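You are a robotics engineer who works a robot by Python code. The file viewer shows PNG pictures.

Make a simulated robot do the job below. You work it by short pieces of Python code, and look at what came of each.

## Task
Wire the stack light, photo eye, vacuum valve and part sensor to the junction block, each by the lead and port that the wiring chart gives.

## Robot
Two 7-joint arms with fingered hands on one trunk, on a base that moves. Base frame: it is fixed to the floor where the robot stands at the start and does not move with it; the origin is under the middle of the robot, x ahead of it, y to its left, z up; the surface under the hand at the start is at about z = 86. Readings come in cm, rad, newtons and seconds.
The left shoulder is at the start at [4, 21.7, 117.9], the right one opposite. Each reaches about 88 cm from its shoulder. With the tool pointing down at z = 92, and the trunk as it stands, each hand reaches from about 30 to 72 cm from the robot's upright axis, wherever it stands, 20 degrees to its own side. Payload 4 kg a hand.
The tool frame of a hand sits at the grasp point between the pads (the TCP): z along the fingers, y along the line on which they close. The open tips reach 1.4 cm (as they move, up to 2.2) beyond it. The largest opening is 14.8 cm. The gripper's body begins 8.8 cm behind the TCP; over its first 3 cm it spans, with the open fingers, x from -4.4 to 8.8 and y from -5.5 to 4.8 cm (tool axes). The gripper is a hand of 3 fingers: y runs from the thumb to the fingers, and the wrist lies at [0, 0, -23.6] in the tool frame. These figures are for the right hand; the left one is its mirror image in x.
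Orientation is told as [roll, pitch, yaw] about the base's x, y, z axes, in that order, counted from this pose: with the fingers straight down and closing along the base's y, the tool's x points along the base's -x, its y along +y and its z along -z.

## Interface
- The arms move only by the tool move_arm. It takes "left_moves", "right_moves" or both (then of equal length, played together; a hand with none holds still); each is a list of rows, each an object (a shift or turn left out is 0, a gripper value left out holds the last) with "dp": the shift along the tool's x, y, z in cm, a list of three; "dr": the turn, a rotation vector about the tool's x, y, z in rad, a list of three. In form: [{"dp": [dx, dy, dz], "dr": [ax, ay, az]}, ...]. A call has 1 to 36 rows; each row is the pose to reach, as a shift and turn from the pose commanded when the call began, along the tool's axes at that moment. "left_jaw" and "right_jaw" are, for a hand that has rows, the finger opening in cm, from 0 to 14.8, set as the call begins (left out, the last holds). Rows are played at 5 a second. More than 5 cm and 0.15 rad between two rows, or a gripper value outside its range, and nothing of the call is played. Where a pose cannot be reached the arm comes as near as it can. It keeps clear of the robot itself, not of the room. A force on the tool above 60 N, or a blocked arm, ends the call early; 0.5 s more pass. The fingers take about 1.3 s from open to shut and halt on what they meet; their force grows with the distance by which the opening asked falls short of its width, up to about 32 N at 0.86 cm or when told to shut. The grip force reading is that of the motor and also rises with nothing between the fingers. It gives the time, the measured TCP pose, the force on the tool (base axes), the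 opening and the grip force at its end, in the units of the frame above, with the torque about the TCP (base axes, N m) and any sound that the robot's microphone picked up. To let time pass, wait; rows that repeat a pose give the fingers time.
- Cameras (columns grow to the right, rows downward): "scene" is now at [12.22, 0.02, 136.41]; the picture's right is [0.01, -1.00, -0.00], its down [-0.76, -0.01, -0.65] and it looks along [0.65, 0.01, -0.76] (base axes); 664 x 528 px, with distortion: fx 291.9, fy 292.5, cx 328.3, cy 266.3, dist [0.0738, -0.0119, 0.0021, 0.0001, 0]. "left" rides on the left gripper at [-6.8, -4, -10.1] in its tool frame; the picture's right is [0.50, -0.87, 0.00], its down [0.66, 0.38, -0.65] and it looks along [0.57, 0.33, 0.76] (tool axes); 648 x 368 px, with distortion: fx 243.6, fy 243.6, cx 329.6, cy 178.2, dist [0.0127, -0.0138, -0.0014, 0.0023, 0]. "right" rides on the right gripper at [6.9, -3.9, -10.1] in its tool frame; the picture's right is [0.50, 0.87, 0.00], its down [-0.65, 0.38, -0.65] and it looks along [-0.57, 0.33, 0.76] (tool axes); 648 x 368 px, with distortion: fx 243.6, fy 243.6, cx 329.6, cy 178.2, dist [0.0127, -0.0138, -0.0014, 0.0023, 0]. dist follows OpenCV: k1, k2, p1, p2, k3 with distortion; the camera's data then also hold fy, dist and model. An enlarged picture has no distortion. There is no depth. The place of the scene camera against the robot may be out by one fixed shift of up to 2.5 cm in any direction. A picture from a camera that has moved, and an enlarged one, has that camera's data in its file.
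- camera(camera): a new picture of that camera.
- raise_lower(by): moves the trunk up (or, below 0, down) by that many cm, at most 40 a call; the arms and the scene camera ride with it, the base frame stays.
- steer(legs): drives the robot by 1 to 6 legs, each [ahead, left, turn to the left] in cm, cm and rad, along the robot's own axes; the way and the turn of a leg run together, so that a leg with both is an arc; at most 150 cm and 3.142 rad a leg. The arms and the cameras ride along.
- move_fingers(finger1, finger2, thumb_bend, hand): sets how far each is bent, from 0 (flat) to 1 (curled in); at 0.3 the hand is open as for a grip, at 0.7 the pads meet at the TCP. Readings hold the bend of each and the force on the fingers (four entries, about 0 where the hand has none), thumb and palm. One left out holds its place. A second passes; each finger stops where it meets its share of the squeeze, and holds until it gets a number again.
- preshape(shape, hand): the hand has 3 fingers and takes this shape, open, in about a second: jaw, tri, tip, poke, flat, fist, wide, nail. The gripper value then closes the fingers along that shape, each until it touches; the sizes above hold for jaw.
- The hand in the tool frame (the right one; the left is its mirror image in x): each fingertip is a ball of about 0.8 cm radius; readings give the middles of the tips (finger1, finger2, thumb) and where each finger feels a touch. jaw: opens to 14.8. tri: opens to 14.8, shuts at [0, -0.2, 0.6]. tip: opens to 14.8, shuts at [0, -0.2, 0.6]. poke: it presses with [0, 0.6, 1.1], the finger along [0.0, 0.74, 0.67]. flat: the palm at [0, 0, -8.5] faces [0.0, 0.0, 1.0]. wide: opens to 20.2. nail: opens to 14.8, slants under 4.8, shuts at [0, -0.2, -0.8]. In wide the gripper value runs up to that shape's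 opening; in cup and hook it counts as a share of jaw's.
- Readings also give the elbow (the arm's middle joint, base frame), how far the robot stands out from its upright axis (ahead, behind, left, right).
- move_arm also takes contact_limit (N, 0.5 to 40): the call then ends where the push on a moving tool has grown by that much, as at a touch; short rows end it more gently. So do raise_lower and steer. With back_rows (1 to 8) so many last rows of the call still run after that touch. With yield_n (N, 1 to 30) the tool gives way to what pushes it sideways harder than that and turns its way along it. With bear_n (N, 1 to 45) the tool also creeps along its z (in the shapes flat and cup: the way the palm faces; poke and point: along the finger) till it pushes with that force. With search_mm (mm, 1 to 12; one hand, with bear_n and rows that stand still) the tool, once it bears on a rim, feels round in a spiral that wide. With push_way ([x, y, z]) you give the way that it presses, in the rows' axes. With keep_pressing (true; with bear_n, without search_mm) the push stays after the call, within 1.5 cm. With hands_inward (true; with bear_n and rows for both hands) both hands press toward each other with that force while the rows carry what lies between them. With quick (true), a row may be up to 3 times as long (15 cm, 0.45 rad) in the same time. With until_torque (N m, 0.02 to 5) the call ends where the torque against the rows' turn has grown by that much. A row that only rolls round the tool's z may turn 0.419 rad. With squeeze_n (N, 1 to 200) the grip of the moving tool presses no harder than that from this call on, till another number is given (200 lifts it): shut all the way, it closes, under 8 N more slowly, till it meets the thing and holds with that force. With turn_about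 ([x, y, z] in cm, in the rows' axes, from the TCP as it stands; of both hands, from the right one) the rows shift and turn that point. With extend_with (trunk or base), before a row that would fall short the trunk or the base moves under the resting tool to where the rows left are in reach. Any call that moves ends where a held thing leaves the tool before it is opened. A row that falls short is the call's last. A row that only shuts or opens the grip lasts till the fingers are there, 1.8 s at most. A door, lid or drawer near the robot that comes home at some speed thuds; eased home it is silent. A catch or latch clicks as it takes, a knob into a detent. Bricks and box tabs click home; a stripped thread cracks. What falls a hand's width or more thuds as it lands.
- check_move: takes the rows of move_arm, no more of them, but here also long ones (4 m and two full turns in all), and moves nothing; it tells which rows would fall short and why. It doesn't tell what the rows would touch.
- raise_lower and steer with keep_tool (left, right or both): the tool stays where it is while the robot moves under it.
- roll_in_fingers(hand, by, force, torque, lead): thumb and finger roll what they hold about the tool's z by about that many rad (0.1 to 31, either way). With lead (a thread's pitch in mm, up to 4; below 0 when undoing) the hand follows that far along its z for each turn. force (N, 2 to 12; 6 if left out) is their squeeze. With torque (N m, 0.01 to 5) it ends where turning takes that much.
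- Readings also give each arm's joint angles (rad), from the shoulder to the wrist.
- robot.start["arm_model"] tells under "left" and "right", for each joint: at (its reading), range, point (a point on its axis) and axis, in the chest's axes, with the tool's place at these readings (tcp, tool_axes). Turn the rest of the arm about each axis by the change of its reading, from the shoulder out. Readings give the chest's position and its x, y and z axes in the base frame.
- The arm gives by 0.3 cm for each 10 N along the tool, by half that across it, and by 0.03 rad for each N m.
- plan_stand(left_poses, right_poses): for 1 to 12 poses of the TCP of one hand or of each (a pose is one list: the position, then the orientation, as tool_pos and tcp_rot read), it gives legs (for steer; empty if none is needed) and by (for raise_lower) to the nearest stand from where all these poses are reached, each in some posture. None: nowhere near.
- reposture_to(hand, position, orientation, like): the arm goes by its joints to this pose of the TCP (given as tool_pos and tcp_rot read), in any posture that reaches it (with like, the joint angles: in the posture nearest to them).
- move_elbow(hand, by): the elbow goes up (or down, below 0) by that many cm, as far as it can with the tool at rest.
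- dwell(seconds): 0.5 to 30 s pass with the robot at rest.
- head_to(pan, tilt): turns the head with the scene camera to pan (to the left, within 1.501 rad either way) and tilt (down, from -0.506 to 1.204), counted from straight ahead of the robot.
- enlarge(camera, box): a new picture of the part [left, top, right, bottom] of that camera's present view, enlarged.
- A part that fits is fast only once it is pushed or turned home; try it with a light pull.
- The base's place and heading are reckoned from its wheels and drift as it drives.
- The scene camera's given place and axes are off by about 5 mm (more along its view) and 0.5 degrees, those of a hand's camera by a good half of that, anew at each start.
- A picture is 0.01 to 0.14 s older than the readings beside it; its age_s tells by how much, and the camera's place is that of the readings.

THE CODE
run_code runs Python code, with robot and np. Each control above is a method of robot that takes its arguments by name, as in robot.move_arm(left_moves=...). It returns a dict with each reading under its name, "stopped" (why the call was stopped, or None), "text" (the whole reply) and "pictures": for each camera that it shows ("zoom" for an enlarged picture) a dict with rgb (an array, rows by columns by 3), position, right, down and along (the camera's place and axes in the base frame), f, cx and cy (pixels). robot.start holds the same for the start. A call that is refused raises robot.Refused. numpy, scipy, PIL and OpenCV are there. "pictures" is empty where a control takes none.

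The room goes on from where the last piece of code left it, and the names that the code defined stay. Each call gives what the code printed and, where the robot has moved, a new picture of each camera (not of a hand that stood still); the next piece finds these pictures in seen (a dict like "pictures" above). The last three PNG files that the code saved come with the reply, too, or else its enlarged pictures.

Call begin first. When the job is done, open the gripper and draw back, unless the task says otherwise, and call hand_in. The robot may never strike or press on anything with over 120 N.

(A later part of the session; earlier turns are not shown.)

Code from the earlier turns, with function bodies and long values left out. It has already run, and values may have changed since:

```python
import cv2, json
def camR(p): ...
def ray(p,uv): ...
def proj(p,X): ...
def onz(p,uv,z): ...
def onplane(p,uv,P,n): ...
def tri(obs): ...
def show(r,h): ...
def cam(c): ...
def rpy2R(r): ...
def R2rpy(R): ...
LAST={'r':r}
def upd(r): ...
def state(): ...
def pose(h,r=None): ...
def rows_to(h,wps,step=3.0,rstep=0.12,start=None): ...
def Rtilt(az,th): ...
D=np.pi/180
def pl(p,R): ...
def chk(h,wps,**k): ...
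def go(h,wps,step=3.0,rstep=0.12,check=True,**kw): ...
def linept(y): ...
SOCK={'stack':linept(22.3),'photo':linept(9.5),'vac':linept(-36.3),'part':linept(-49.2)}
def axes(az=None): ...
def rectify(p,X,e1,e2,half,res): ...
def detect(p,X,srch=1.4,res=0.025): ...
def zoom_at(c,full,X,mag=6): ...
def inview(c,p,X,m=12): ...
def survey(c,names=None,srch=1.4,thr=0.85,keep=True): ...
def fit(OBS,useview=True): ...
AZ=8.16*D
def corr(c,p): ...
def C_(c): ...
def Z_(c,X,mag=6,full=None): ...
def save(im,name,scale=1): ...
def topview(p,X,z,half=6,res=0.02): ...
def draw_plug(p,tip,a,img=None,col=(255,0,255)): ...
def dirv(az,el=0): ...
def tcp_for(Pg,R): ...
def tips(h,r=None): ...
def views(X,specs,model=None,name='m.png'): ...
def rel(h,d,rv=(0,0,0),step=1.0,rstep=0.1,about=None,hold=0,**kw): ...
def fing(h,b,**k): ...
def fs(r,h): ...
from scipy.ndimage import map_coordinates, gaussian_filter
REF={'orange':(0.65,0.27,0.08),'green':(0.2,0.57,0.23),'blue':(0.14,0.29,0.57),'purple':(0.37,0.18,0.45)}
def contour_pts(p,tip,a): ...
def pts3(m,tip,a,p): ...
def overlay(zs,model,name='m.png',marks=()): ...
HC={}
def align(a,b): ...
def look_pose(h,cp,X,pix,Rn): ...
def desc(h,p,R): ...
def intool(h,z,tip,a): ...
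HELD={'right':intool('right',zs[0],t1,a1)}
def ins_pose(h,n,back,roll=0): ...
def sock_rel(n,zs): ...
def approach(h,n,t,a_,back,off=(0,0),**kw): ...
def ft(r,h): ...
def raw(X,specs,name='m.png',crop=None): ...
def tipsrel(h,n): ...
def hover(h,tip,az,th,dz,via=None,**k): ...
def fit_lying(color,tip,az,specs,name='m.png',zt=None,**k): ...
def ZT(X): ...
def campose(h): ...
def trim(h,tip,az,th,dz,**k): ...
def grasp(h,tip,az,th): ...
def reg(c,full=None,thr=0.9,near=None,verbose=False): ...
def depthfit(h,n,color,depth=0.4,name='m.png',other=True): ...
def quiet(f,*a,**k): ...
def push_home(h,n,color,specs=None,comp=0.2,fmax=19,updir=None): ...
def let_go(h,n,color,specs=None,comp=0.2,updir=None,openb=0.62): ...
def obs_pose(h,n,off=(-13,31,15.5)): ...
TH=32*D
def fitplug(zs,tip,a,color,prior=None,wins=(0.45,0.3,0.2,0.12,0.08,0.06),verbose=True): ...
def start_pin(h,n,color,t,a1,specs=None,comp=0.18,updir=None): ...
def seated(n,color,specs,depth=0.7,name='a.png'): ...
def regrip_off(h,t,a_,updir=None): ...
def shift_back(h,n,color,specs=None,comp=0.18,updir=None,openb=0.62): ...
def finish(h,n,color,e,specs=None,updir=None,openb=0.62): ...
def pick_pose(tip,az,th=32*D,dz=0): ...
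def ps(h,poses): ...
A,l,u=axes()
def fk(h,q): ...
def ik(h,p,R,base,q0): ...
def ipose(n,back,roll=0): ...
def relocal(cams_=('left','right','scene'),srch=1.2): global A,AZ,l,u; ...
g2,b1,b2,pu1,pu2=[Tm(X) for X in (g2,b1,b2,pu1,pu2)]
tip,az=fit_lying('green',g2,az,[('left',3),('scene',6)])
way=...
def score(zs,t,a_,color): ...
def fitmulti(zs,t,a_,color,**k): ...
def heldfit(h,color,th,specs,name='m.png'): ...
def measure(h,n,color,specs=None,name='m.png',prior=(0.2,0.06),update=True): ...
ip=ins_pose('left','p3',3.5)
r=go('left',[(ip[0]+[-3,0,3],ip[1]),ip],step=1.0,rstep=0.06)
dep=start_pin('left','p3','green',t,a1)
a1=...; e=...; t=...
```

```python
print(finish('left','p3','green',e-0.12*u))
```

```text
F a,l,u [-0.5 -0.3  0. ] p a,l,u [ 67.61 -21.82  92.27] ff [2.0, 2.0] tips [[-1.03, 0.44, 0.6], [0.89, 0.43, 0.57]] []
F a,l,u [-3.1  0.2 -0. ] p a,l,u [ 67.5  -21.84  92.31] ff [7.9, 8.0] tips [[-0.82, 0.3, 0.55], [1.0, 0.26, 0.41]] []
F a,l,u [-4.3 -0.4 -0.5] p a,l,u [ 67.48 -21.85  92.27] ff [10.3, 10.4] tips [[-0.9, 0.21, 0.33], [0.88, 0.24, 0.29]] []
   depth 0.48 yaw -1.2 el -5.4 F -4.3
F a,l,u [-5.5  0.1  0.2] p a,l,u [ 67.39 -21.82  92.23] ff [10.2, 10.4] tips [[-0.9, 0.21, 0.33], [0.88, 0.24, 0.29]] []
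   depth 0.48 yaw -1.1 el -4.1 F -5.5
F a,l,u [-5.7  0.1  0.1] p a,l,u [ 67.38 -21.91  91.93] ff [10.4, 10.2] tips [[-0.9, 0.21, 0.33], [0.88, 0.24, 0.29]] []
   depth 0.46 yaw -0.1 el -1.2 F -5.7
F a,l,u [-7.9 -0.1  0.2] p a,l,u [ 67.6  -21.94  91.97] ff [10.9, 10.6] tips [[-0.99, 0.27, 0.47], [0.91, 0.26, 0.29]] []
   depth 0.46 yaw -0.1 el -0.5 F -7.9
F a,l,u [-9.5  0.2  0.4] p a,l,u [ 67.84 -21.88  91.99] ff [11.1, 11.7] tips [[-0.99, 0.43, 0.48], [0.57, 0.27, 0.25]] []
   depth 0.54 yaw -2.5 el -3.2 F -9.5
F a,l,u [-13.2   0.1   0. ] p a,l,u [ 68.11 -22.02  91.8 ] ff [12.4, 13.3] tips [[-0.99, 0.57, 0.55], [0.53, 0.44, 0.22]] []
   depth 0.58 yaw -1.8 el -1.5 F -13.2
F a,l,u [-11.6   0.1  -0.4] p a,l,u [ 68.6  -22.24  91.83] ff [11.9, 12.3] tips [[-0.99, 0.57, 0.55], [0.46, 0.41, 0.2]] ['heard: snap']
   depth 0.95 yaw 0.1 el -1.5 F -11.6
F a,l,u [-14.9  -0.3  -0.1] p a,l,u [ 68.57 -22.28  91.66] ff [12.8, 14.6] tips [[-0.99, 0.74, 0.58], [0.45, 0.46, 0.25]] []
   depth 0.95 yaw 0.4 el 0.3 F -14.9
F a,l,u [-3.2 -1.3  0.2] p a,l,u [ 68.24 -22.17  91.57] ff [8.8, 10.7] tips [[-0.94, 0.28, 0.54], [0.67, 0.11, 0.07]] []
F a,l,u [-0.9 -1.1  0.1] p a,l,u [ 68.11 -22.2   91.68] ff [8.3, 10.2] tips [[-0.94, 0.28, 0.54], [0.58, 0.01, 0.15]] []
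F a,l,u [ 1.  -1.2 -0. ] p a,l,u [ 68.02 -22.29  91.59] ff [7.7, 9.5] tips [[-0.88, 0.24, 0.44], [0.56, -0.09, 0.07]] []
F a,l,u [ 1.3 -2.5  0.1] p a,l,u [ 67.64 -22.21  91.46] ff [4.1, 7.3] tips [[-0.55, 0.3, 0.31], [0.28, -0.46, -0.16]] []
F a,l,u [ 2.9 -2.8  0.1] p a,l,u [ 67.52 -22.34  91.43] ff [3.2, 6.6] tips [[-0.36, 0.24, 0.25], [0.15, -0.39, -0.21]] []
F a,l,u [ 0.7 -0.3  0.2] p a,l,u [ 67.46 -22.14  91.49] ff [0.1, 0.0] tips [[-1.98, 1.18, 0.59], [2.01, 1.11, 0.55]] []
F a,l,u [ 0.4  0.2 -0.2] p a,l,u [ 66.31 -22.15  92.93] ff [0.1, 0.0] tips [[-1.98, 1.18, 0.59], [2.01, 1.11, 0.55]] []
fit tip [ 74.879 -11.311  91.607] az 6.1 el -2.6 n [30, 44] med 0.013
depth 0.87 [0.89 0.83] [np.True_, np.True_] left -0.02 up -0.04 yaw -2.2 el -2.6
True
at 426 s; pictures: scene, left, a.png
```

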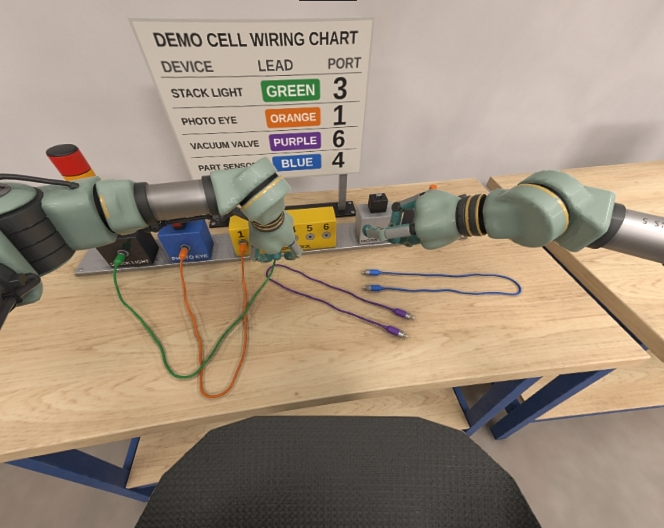

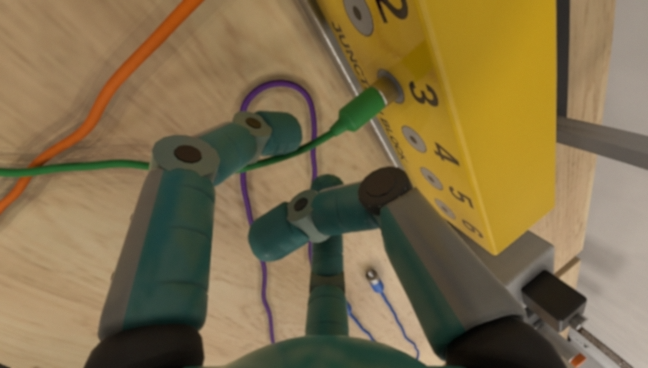

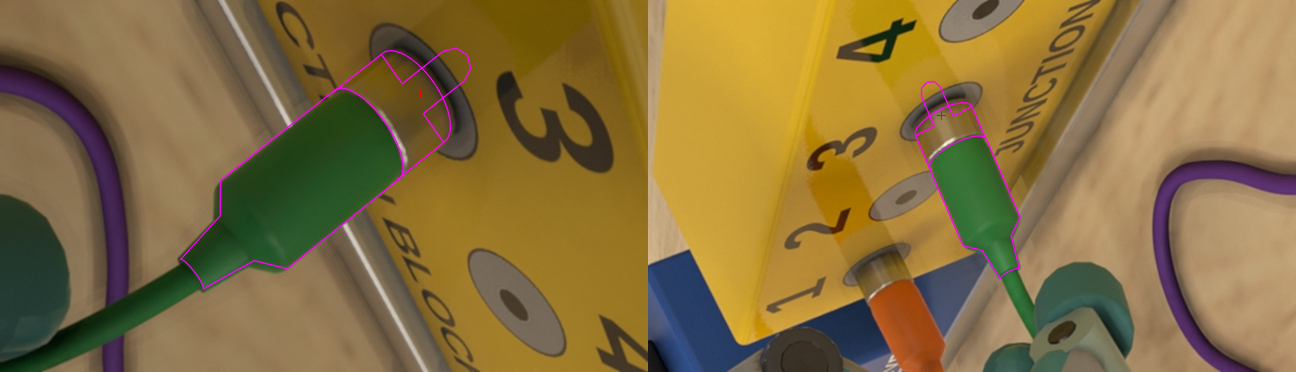

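```python
def release(h,n,color,specs=None,comp=0.2,updir=None,openb=0.62):
    A,l,u=axes(); o='left' if h=='right' else 'right'; specs=specs or [(h,4),(o,6)]; ud=u if updir is None else updir
    F=np.array(LAST['r'][h+'_mean force'])@A; b=max(0.05,(-F-6)/11.5)
    r=rel(h,-b*A-comp*b*ud,step=0.2,hold=3); ft(r,h)
    r=fing(h,openb); ft(r,h)
    r=rel(h,-1.0*A+1.5*ud,step=0.5,hold=1); ft(r,h)
    return seated(n,color,specs,0.94)
def repress(h,n,color,specs=None,updir=None,openb=0.62):
    A,l,u=axes(); o='left' if h=='right' else 'right'; specs=specs or [(h,4),(o,6)]; ud=u if updir is None else updir
    t,a_=seated(n,color,specs,0.9); e=regrip_off(h,t,a_,ud)-0.25*ud
    rel(h,e-0.3*A,step=0.3,hold=1,contact_limit=3); rel(h,0.3*A,step=0.15,hold=1,contact_limit=3)
    for b in [0.68,0.73,0.76]:
        r=fing(h,b); ft(r,h)
    for i in range(6):
        t,a_=quiet(seated,n,color,specs,0.9); yaw=np.arctan2(a_[1],a_[0])-AZ; el=np.arcsin(a_[2]); F=np.array(LAST['r'].get(h+'_mean force'))@A
        print('   depth %.2f yaw %.1f el %.1f F %.1f'%((t-SOCK[n])@A,yaw/D,el/D,F))
        if F<-12: break
        c=np.clip(np.array([yaw,el])*3.8*0.6,-0.15,0.15)
        r=rel(h,0.3*A+0.06*ud+c[0]*l+c[1]*u,step=0.12,hold=3); ft(r,h)
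    return release(h,n,color,specs,updir=updir,openb=openb)
repress('left','p3','green')
```

```text
fit tip [ 74.878 -11.312  91.608] az 6.1 el -2.7 n [30, 44] med 0.017
depth 0.87 [0.9  0.83] [np.True_, np.True_] left -0.02 up -0.04 yaw -2.1 el -2.7
regrip offset [ 1.7   0.5  -0.51]
F a,l,u [-0.4 -0.5  0.1] p a,l,u [ 68.07 -21.83  92.23] ff [1.5, 2.2] tips [[-1.15, 0.55, 0.57], [0.96, 0.54, 0.62]] []
F a,l,u [-3.1 -0.4  0. ] p a,l,u [ 67.93 -21.71  92.09] ff [8.4, 9.1] tips [[-0.95, 0.31, 0.44], [0.92, 0.32, 0.52]] []
F a,l,u [-4.2 -0.6  0.2] p a,l,u [ 67.94 -21.72  92.07] ff [9.7, 10.5] tips [[-0.98, 0.17, 0.44], [0.79, 0.17, 0.34]] []
   depth 0.92 yaw -2.0 el -5.5 F -4.2
F a,l,u [-7.3 -0.9  0. ] p a,l,u [ 68.19 -21.72  92.18] ff [9.6, 11.2] tips [[-0.94, 0.28, 0.48], [0.67, 0.28, 0.32]] []
   depth 0.92 yaw -1.9 el -6.1 F -7.3
F a,l,u [-8.9 -0.3 -0. ] p a,l,u [ 68.23 -21.99  91.98] ff [10.0, 11.1] tips [[-0.92, 0.48, 0.46], [0.67, 0.38, 0.24]] []
   depth 0.89 yaw -2.1 el -7.4 F -8.9
F a,l,u [-11.4  -1.2  -0.4] p a,l,u [ 68.51 -22.08  91.85] ff [8.3, 10.6] tips [[-0.52, 0.72, 0.52], [0.41, 0.55, 0.18]] []
   depth 0.93 yaw -1.0 el -7.9 F -11.4
F a,l,u [-14.8   0.   -0.3] p a,l,u [ 68.67 -22.08  91.81] ff [10.7, 12.6] tips [[-0.6, 0.75, 0.39], [0.45, 0.73, 0.16]] []
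   depth 0.83 yaw -0.7 el -6.9 F -14.8
F a,l,u [-6.8 -1.5  0.3] p a,l,u [ 68.35 -21.9   91.49] ff [7.3, 9.3] tips [[-0.52, 0.55, 0.41], [0.41, 0.37, 0.23]] []
F a,l,u [-1.5 -0.3 -0.1] p a,l,u [ 68.53 -21.95  91.72] ff [0.0, 0.0] tips [[-2.06, 1.14, 0.39], [2.09, 1.21, 0.49]] []
F a,l,u [-0.4  0.4  0.7] p a,l,u [ 67.48 -21.94  93.21] ff [0.0, 0.0] tips [[-2.06, 1.14, 0.39], [1.92, 1.22, 0.61]] []
fit tip [ 74.9   -11.295  91.6  ] az 6.9 el -3.5 n [31, 40] med 0.012
depth 0.89 [0.94 0.89] [np.True_, np.True_] left -0.01 up -0.04 yaw -1.4 el -3.5
at 442 s; pictures: scene, left, a.png
```

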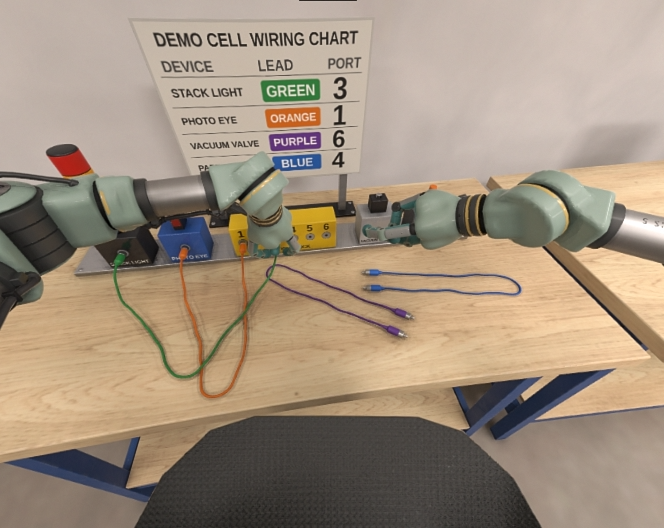

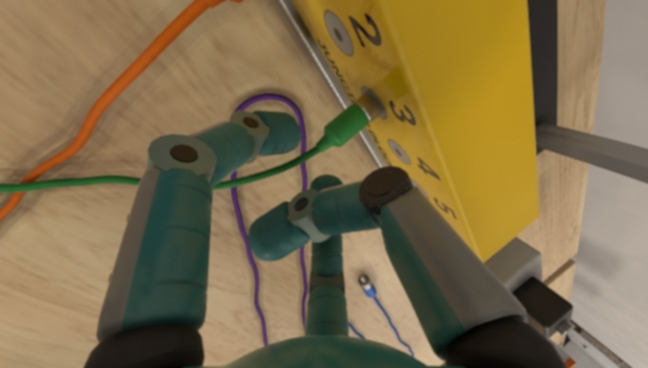

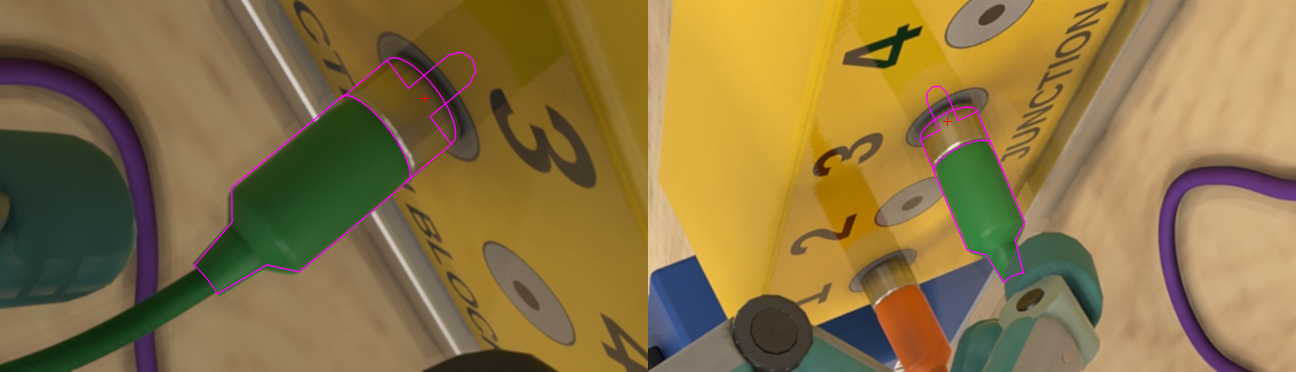

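```python
r=rel('left',-1*A+7*u,step=1.5)
p,R=campose('left'); cp=p+R@HC['left'][0]; d=(SOCK['p1']-1.2*A+3*l-cp); d[2]=0; print(d,p+d)
print(chk('left',[(pose('left')[0]+d,None)]))
r=rel('left',d,step=1.0,contact_limit=4); state()
def gapview(c,n,name=None,half=2.2):
    "picture laid flat on the plane through the socket's axis that faces the camera; right = into the socket"
    A,l,u=axes(); z=Z_(c,SOCK[n]-0.8*A,6); v=SOCK[n]-z['position']; e=np.cross(v,A); e/=np.linalg.norm(e)
    img,g=rectify(z,SOCK[n]-0.8*A,A,e,half,0.01); img=np.clip(255*(img/255.)**0.7,0,255).astype(np.uint8).copy()
    cv2.putText(img,'%s %.0f deg'%(n,np.degrees(np.arcsin(v@A/np.linalg.norm(v)))),(4,16),0,0.55,(255,255,255),1); return img
save(np.hstack([gapview('left',n) for n in ['p1','p3']]),'m.png',1.5)
```

```text
[3.796 4.815 0.   ] [ 72.638  -7.248 100.245]
every row is in reach
left fingertips at the last pose, as now bent (base frame): [[71.7, -5.5, 99.3], [72.2, -9.5, 99.2], [68.7, -7.9, 102.6]]
at 447 s; pictures: scene, left, m.png
```

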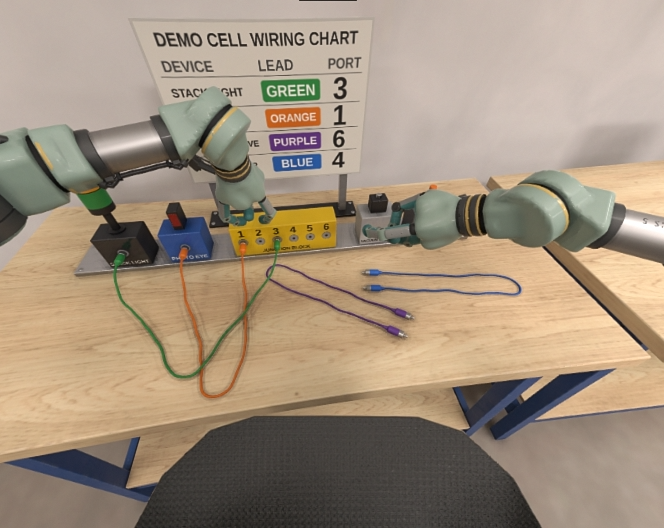

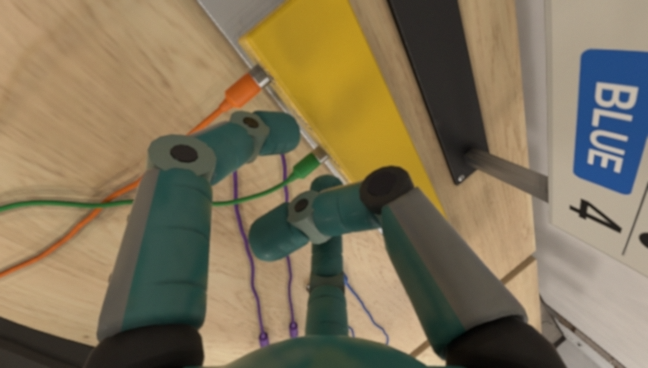

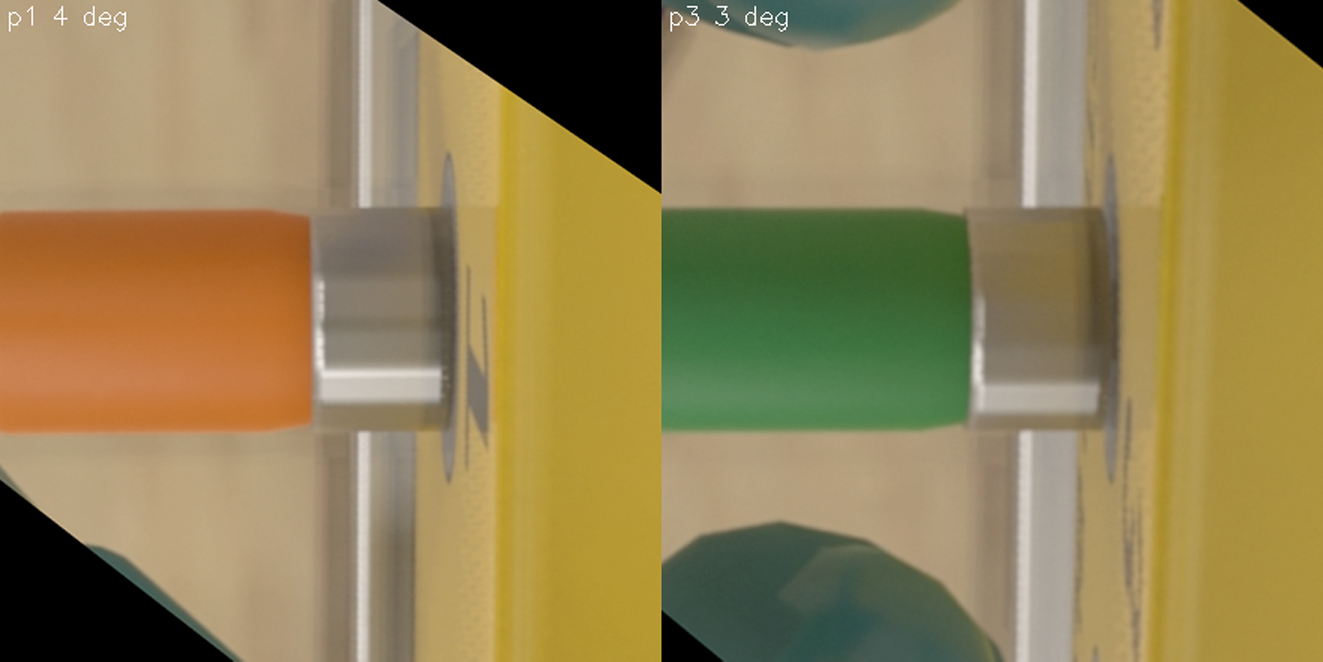

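```python
r=rel('left',-10*A+3*u,step=2)
lp=look_pose('left',np.array([52,-2,108.]),np.array([67,-35,88.]),(330,70),Rtilt(0,30*D)); desc('left',*lp); print(chk('left',[lp]))
az=89*D; wps=[pick_pose(b1+[-4,-3,0],az,TH,14),pick_pose(b1,az,TH,8),pick_pose(b1,az,TH,2.2)]
t_=chk('right',wps+[pick_pose(b1,az)]); print(t_)
if t_.startswith('every'):
    r=fing('right',0.615)
    r=go('right',wps[:1]); r=go('left',lp)
    r=go('right',wps[1:2],step=1.5,contact_limit=4); state(); print(r['right_joint angles'],r['right_elbow'])
```

```text
left tcp [ 52.973 -13.825 103.85 ] z [ 0.562 -0.595 -0.575] wrist [ 39.718   0.223 117.411] cam [ 52.  -2. 108.]
every row is in reach
left fingertips at the last pose, as now bent (base frame): [[52.9, -12.8, 101.7], [52.0, -16.0, 103.9], [48.7, -12.1, 104.4]]
every row is in reach
right fingertips at the last pose, as now bent (base frame): [[69.8, -34.9, 86.7], [65.8, -34.8, 86.7], [67.8, -38.7, 89.7]]
[1.543, 0.588, -1.637, 1.361, -1.513, 1.302, -1.265] [45.23, -64.16, 118.6]
at 459 s; pictures: scene, right, left
```

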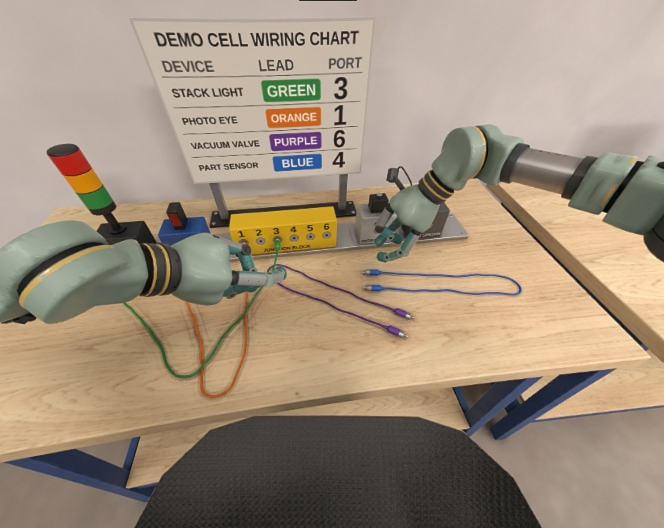

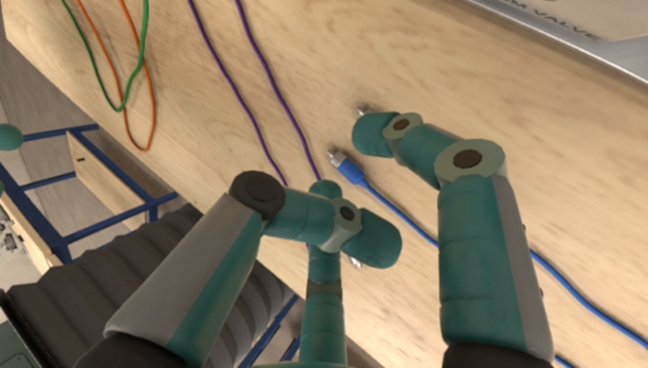

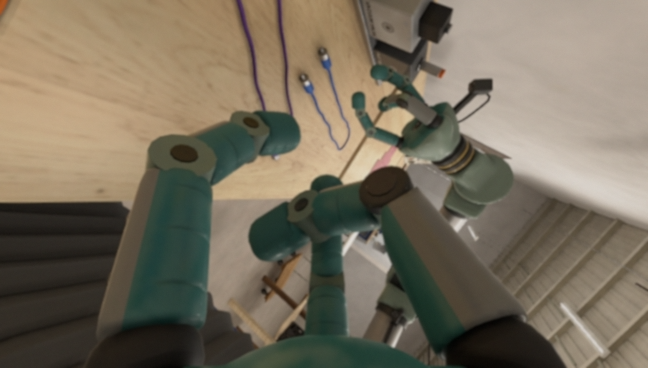

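```python
zS=corr('scene',robot.enlarge(camera='scene',box=[340,155,451,243])['pictures']['zoom'])
zL=corr('left',robot.enlarge(camera='left',box=[340,0,540,114])['pictures']['zoom'])
save(np.hstack([zS['rgb'][:526],np.vstack([zL['rgb'],np.zeros((526-zL['rgb'].shape[0],648,3),np.uint8)])]),'m.png'); print(zS['rgb'].shape,zL['rgb'].shape)
```

```text
Traceback (most recent call last):
  File "code72", line 4, in <module>
    save(np.hstack([zS['rgb'][:526],np.vstack([zL['rgb'],np.zeros((526-zL['rgb'].shape[0],648,3),np.uint8)])]),'m.png'); print(zS['rgb'].shape,zL['rgb'].shape)
         ~~~~~~~~~^^^^^^^^^^^^^^^^^^^^^^^^^^^^^^^^^^^^^^^^^^^^^^^^^^^^^^^^^^^^^^^^^^^^^^^^^^^^^^^^^^^^^^^^^^^^
ValueError: all the input array dimensions except for the concatenation axis must match exactly, but along dimension 0, the array at index 0 has size 524 and the array at index 1 has size 526
at 459 s; pictures: 1204_zoom.png, 1205_zoom.png
```

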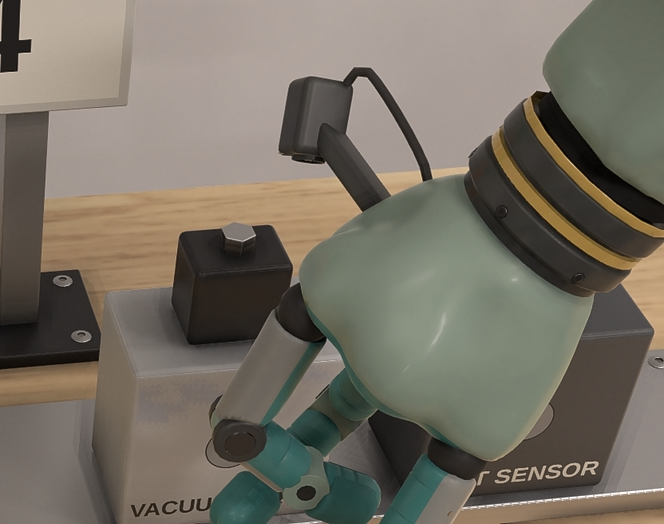

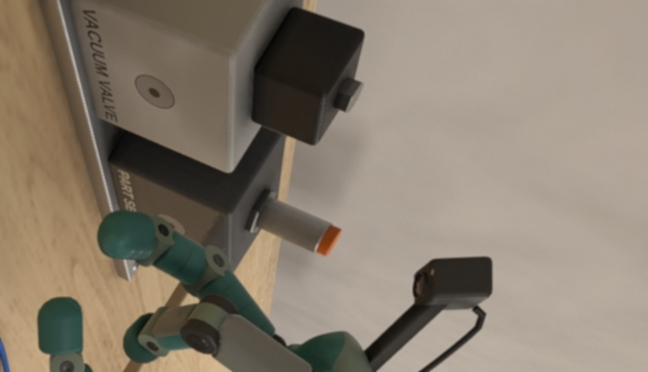

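```python
for n,a_,b_ in [('cam lens',(306,157),(419,286)),('cam cable',(347,82),(476,309)),('coil front top left',(194,273),(327,97)),('coil front top right',(291,267),(316,144)),('box top front left',(139,376),(234,53))]:
    print(n,*tri([(zS,a_),(zL,b_)]))
print(onz(zL,(492,260),0)[:0], onplane(zL,(492,260),[0,-36.5,0],[0,1,0]), onplane(zL,(432,260),[0,-36.5,0],[0,1,0]))
```

```text
cam lens [ 74.301 -36.416 106.91 ] [0.125 0.125]
cam cable [ 75.059 -37.5   109.333] [0.063 0.063]
coil front top left [ 78.533 -33.827  99.463] [0.076 0.076]
coil front top right [ 79.39  -37.743  99.233] [0.041 0.041]
box top front left [ 77.215 -31.917  95.566] [0.017 0.017]
[] [ 76.606 -36.5   108.681] [ 75.555 -36.5   106.649]
at 459 s; pictures: none, as the robot has not moved
```

```python
r=go('right',wps[2:],step=1.0,contact_limit=3); state()
tip,az=fit_lying('blue',b1,az,[('right',3),('left',6)])
z=Z_('right',tip-2.8*dirv(az),3); uv=proj(z,tip-2.6*dirv(az)+[-0.4,0,0.6]).astype(int); c=z['rgb'][uv[1]-3:uv[1]+4,uv[0]-3:uv[0]+4].reshape(-1,3).mean(0); print(c,c/c.sum())
z=Z_('left',tip-2.8*dirv(az),6); uv=proj(z,tip-2.8*dirv(az)+[-0.4,0,0.6]).astype(int); c=z['rgb'][uv[1]-2:uv[1]+3,uv[0]-2:uv[0]+3].reshape(-1,3).mean(0); print(c,c/c.sum())
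```

```text
fit tip [ 67.902 -31.957  86.861] az 88.7 el 0.3 n [34, 14] med 0.008
[ 44.469  76.449 131.184] [0.176 0.303 0.52 ]
[ 54.52  71.84 107.36] [0.233 0.307 0.459]
at 462 s; pictures: scene, right, m.png
```

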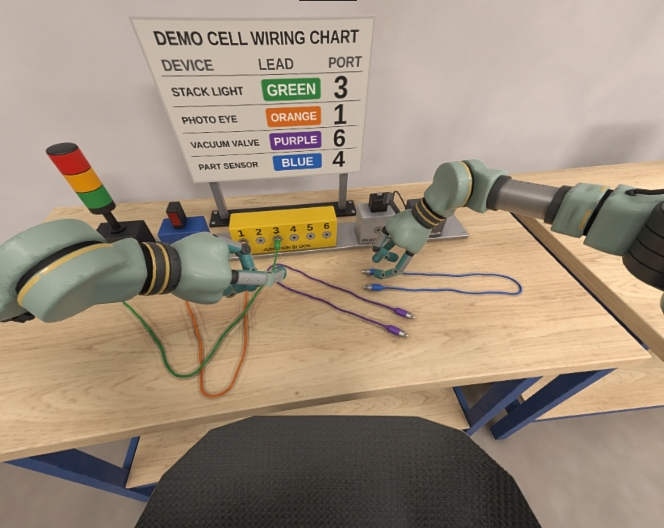

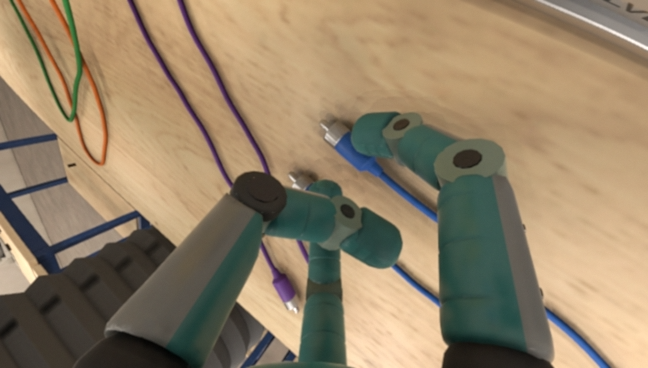

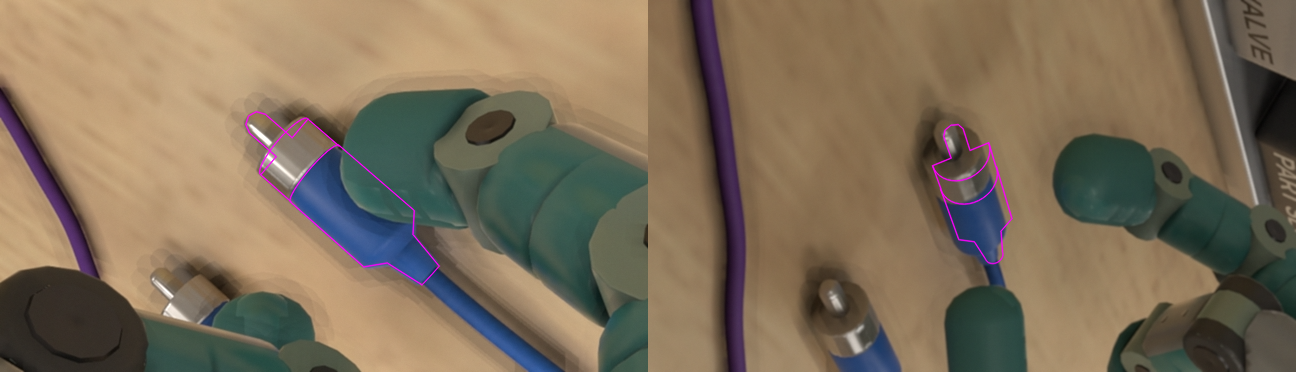

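```python
REF['blue']=(0.19,0.30,0.51)
tip,az=fit_lying('blue',tip,az,[('right',3)])
if grasp('right',tip,az,TH):
    r=rel('right',[-1.5,0,4],step=0.8); fs(state(),'right')
    heldfit('right','blue',TH,[('right',3.5),('left',6)])
    ip=ins_pose('right','part',3.5); desc('right',*ip)
    way=[(np.array([63,-42,96.]),Rtilt(65*D,30*D)),(ip[0]+[-4,0,3],ip[1]),ip]
    print(chk('right',way+[ins_pose('right','part',-2)]))
```

```text
fit tip [ 67.934 -31.972  86.898] az 88.7 el -0.0 n [39] med 0.01
trim [ 0.138 -0.275 -1.143] [-0.     0.005 -0.001]
bend [0.62, 0.62, 0.99] ff [0.9, 0.7, 0.1, 0.0, 0.0, 0.0] gf 0.9 tips [[1.91, 1.1, 0.65], [-1.99, 1.08, 0.61]] touch [[1.64, 1.51, 1.49], [-1.66, 1.49, 1.47], None] F None
[86.887 86.951] 86.89991707929131
!! stopped in row 2 (right hand): the held thing left the tool; the commanded pose is now the measured one
bend [0.63, 0.64, 1.0] ff [0.1, 0.3, 0.1, 0.0, 0.1, 0.0] gf 0.9 tips [[1.82, 0.63, 0.64], [-1.76, 1.02, 0.59]] touch None F None
[87.064 86.918]
bend [0.66, 0.66, 1.0] ff [8.5, 8.4, 0.0, 0.0, 0.0, 0.0] gf 8.3 tips [[1.17, 0.36, 0.95], [-1.23, 0.38, 1.05]] touch [[0.75, 0.32, 1.0], [-0.71, 0.54, 1.14], None] F [0.19, -0.77, 1.46]
bend [0.67, 0.66, 1.0] ff [4.5, 4.1, 0.0, 0.1, 0.0, 0.0] gf 3.9 tips [[1.33, 0.42, 0.63], [-1.23, 0.47, 0.85]] touch [[0.71, 0.39, 0.77], [-0.84, 0.55, 0.92], None] F [-0.22, -0.11, 0.73]
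bend [0.69, 0.67, 1.0] ff [9.1, 8.7, 0.0, 0.1, 0.1, 0.0] gf 8.6 tips [[1.14, 0.06, 0.73], [-1.24, 0.29, 0.64]] touch [[0.65, 0.15, 0.78], [-0.68, 0.33, 0.8], None] F [-0.12, -0.15, -0.03]
bend [0.7, 0.68, 1.0] ff [10.8, 10.6, 0.0, 0.0, 0.0, 0.0] gf 11.5 tips [[1.04, -0.02, 0.51], [-1.26, 0.23, 0.61]] touch [[0.62, -0.05, 0.59], [-0.82, 0.18, 0.76], None] F [-0.24, -0.01, -0.03]
bend [0.7, 0.68, 1.0] ff [10.7, 10.5, 0.0, 0.0, 0.1, 0.1] gf 10.5 tips [[1.04, -0.02, 0.51], [-1.26, 0.23, 0.61]] touch [[0.61, -0.01, 0.55], [-0.88, 0.19, 0.63], None] F [-0.04, 0.03, -0.35]
fit score 50.3 [ 66.261 -31.286  91.354] az 91.8 el 4.6
(array([-0.425, -2.542,  2.242]), array([-0.055, -0.887,  0.459]))
right tcp [ 72.734 -50.165  92.596] z [ 0.458  0.039 -0.888] wrist [ 61.934 -51.096 113.559] cam [ 71.861 -56.856 103.047]
every row is in reach
right fingertips at the last pose, as now bent (base frame): [[78.5, -50.5, 92.2], [78.1, -48.2, 92.0], [73.9, -49.8, 94.7]]
at 477 s; pictures: scene, right, m.png
```

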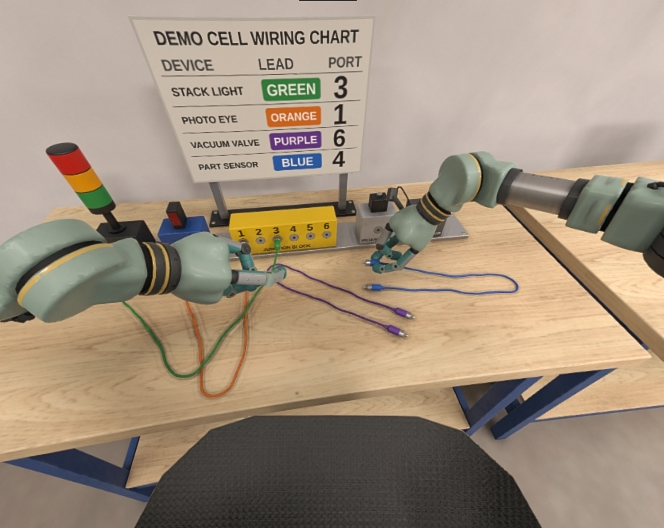

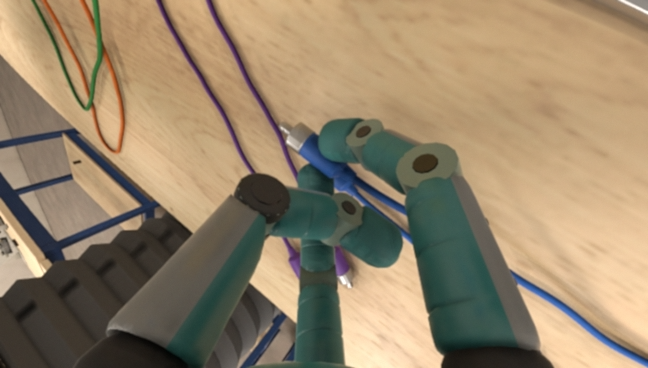

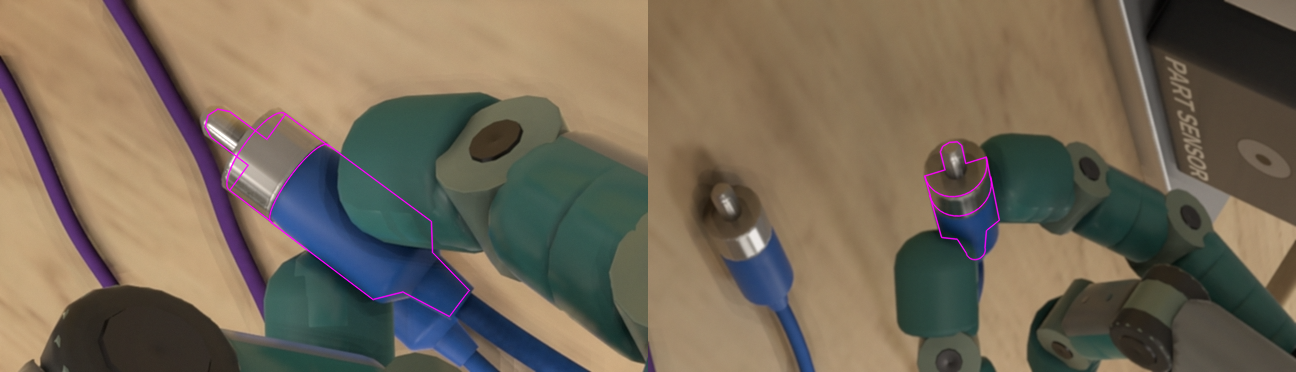

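```python
r=go('right',way[:2],step=1.5,rstep=0.08); r=go('right',[ip],step=1.0); fs(r,'right')
lp=obs_pose('left','part',(-14,31,15.5)); desc('left',*lp); t_=chk('left',[lp]); print(t_)
if t_.startswith('every'): r=go('left',lp)
state(); t,a1=measure('right','part','blue',name='a.png')
```

```text
bend [0.7, 0.68, 1.0] ff [10.3, 10.2, 0.0, 0.0, 0.1, 0.0] gf 9.9 tips [[1.04, -0.02, 0.51], [-1.26, 0.23, 0.61]] touch [[0.63, 0.0, 0.58], [-0.79, 0.19, 0.67], None] F None
left tcp [ 63.676 -32.014 103.566] z [ 0.68  -0.549 -0.486] wrist [ 47.629 -19.048 115.026] cam [ 61.147 -20.272 107.272]
left hand would fall short: row 3, 4, 5 (row 3: joint 5 at its end (1 is at the shoulder); short by 2.4 cm and 0.017 rad; another posture of the arm reaches the last pose; with extend_with the robot looks for a place from which the rows are in reach)
left fingertips at the last pose, as now bent (base frame): [[63.7, -31.0, 101.4], [62.8, -34.3, 103.6], [59.2, -30.7, 103.5]]
fit score 44.6 [ 75.987 -49.551  92.03 ] az 8.6 el 0.4
   [('right', array([0.08, 0.02, 0.04])), ('left', array([0.12, 0.04, 0.24]))] tip rel socket: along -3.50 left -0.10 up 0.26 | yaw err 0.4 el 0.4
at 484 s; pictures: scene, right, a.png
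```

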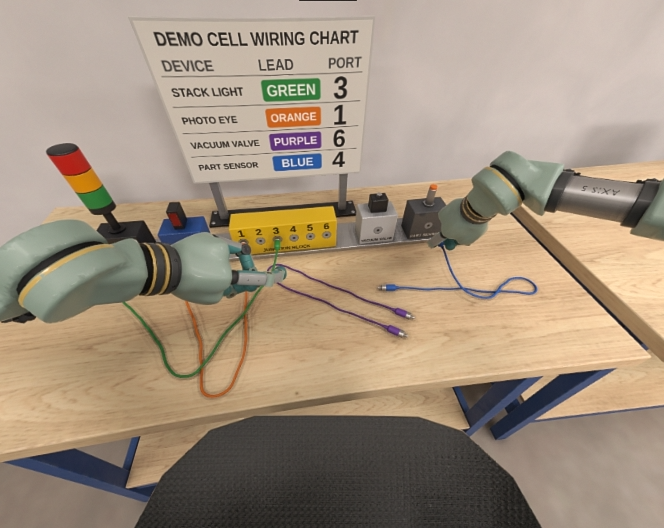

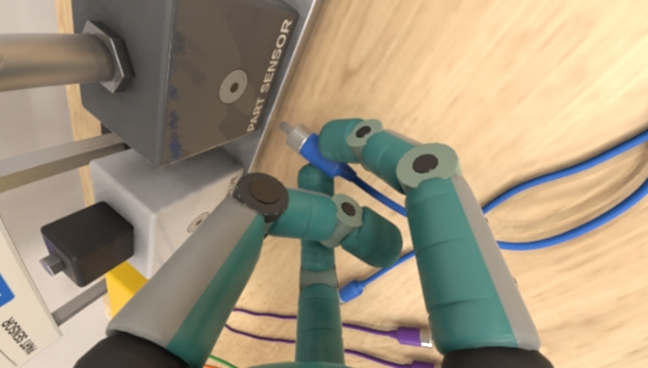

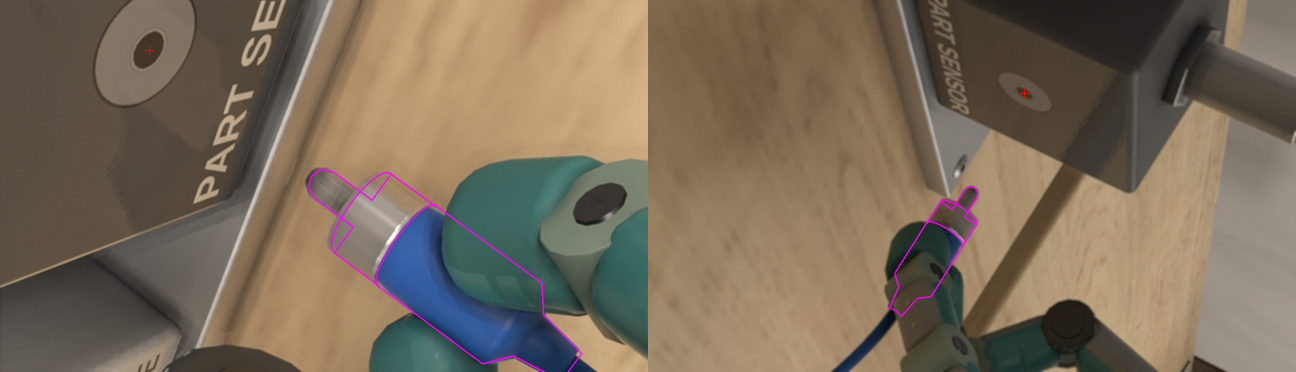

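```python
def observe(h,n,offs=((-14,31,15.5),(-15,36,17),(-17,42,18))):
    A,l,u=axes(); sg=1 if h=='left' else -1
    for off in offs:
        for azn,th in [(-8,30),(-30,35),(-50,40),(10,20)]:
            q=look_pose(h,SOCK[n]+off[0]*A+sg*off[1]*l+off[2]*u,SOCK[n],(330,70),Rtilt(AZ+sg*azn*D,th*D))
            if chk(h,[q]).startswith('every') and q[0][2]>100 and (q[0]-SOCK[n])@A<-10:
                desc(h,*q); print(off,azn,th); go(h,q); state(); return True
    print('no observer pose'); return False
observe('left','part')
t,a1=measure('right','part','blue',name='a.png')
dep=start_pin('right','part','blue',t,a1); print(dep)
```

```text
left tcp [ 64.595 -32.11  104.829] z [ 0.615 -0.546 -0.569] wrist [ 50.071 -19.235 118.254] cam [ 61.147 -20.272 107.272]
(-14, 31, 15.5) 10 20
fit score 50.0 [ 75.95  -49.689  91.985] az 8.5 el 0.6
   [('right', array([-0.  ,  0.1 ,  0.11])), ('left', array([ 0.14, -0.01,  0.18]))] tip rel socket: along -3.55 left -0.23 up 0.21 | yaw err 0.3 el 0.6
fit score 50.7 [ 78.61  -49.086  91.801] az 7.0 el 1.7
   [('right', array([0.03, 0.1 , 0.08])), ('left', array([ 0.13, -0.02,  0.19]))] tip rel socket: along -0.84 left -0.01 up 0.03 | yaw err -1.2 el 1.7
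F a,l,u [ 0.1  0.2 -0.2] p a,l,u [ 68.07 -60.06  92.39] ff [10.3, 10.1] tips [[1.04, -0.02, 0.51], [-1.26, 0.23, 0.61]] []
F a,l,u [-0.2  0.2 -0.4] p a,l,u [ 68.35 -59.95  92.41] ff [10.3, 10.2] tips [[1.04, -0.02, 0.51], [-1.26, 0.23, 0.61]] []
F a,l,u [-1.7  0.1 -0.3] p a,l,u [ 68.63 -60.04  92.47] ff [10.4, 10.3] tips [[1.04, -0.02, 0.51], [-1.26, 0.23, 0.61]] []
F a,l,u [-3.8 -0.3  0.6] p a,l,u [ 68.8  -59.98  92.65] ff [11.0, 10.4] tips [[1.11, 0.14, 0.5], [-1.15, 0.3, 0.56]] []
F a,l,u [-6.  -0.3  0.3] p a,l,u [ 69.   -60.07  92.7 ] ff [11.4, 10.9] tips [[1.09, 0.18, 0.52], [-1.27, 0.37, 0.52]] []
F a,l,u [-8.4 -0.1  0.9] p a,l,u [ 69.23 -60.09  92.67] ff [11.6, 11.1] tips [[1.15, 0.35, 0.48], [-1.2, 0.52, 0.72]] []
F a,l,u [-9.8 -0.7  1.2] p a,l,u [ 69.29 -59.87  92.75] ff [11.9, 10.8] tips [[1.15, 0.35, 0.48], [-1.21, 0.59, 0.66]] []
   own cam: depth 0.49 left -0.09 yaw -1.2 el -1.0
0.4864444173347804
at 499 s; pictures: scene, right, left, a.png, m.png
```

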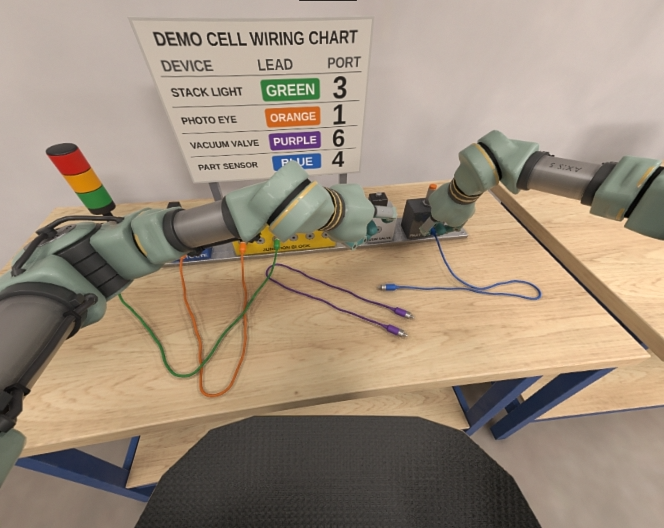

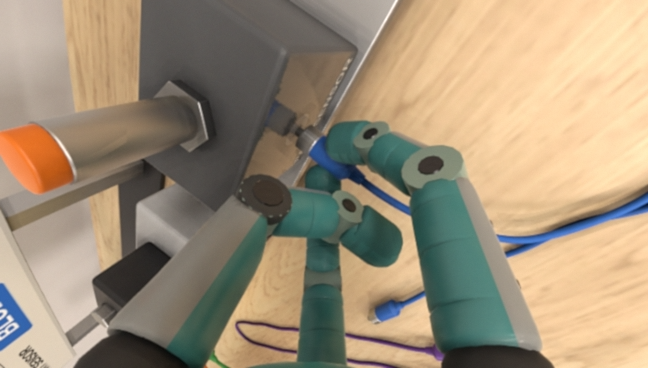

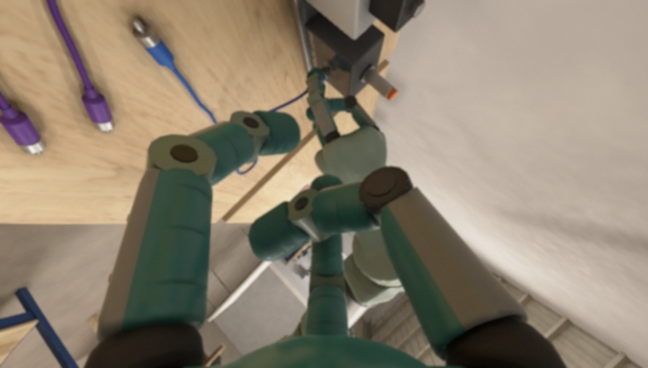

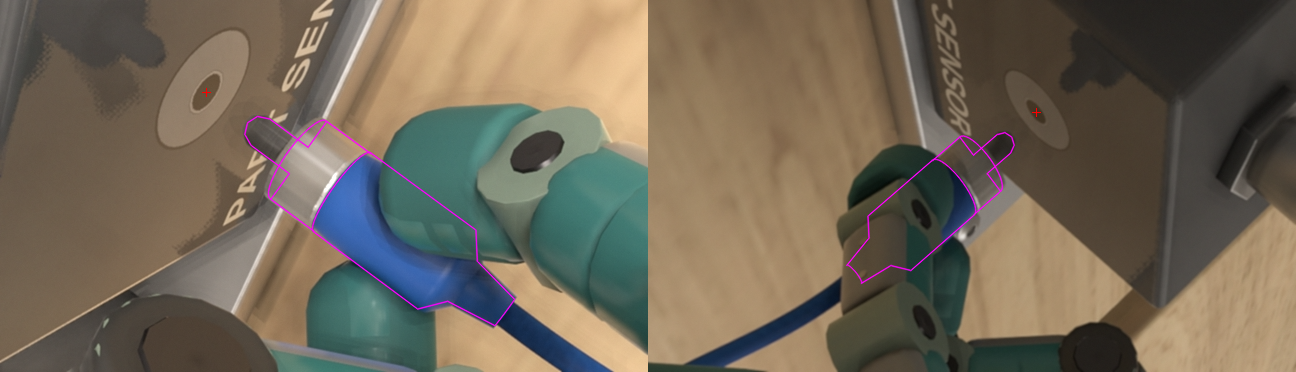

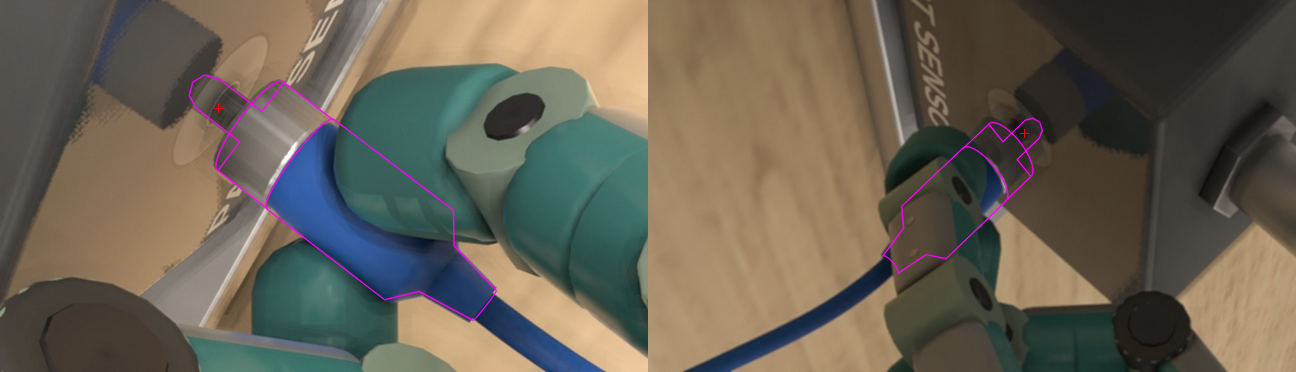

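```python
t,a1,e=shift_back('right','part','blue'); print(tipsrel('right','part'))
```

```text
F a,l,u [-4.3  0.1  0.4] p a,l,u [ 69.18 -59.94  92.71] ff [10.0, 9.9] tips [[1.07, 0.17, 0.51], [-1.13, 0.48, 0.74]] []
F a,l,u [-0.9  0.1  0.1] p a,l,u [ 69.39 -60.06  92.55] ff [0.1, 0.0] tips [[1.97, 1.07, 0.55], [-2.02, 1.11, 0.56]] []
F a,l,u [-0.   0.4 -0.4] p a,l,u [ 67.68 -60.13  92.63] ff [0.1, 0.0] tips [[1.97, 1.07, 0.55], [-2.01, 1.27, 0.64]] []
fit tip [ 79.84  -48.886  91.748] az 8.3 el -2.1 n [48, 32] med 0.013
depth 0.41 [0.49 0.28] [np.False_, np.False_] left 0.01 up -0.02 yaw 0.1 el -2.1
regrip offset [-0.18  0.14  0.09]
[-4.748 -0.27  -0.177]
at 504 s; pictures: scene, right, a.png
```

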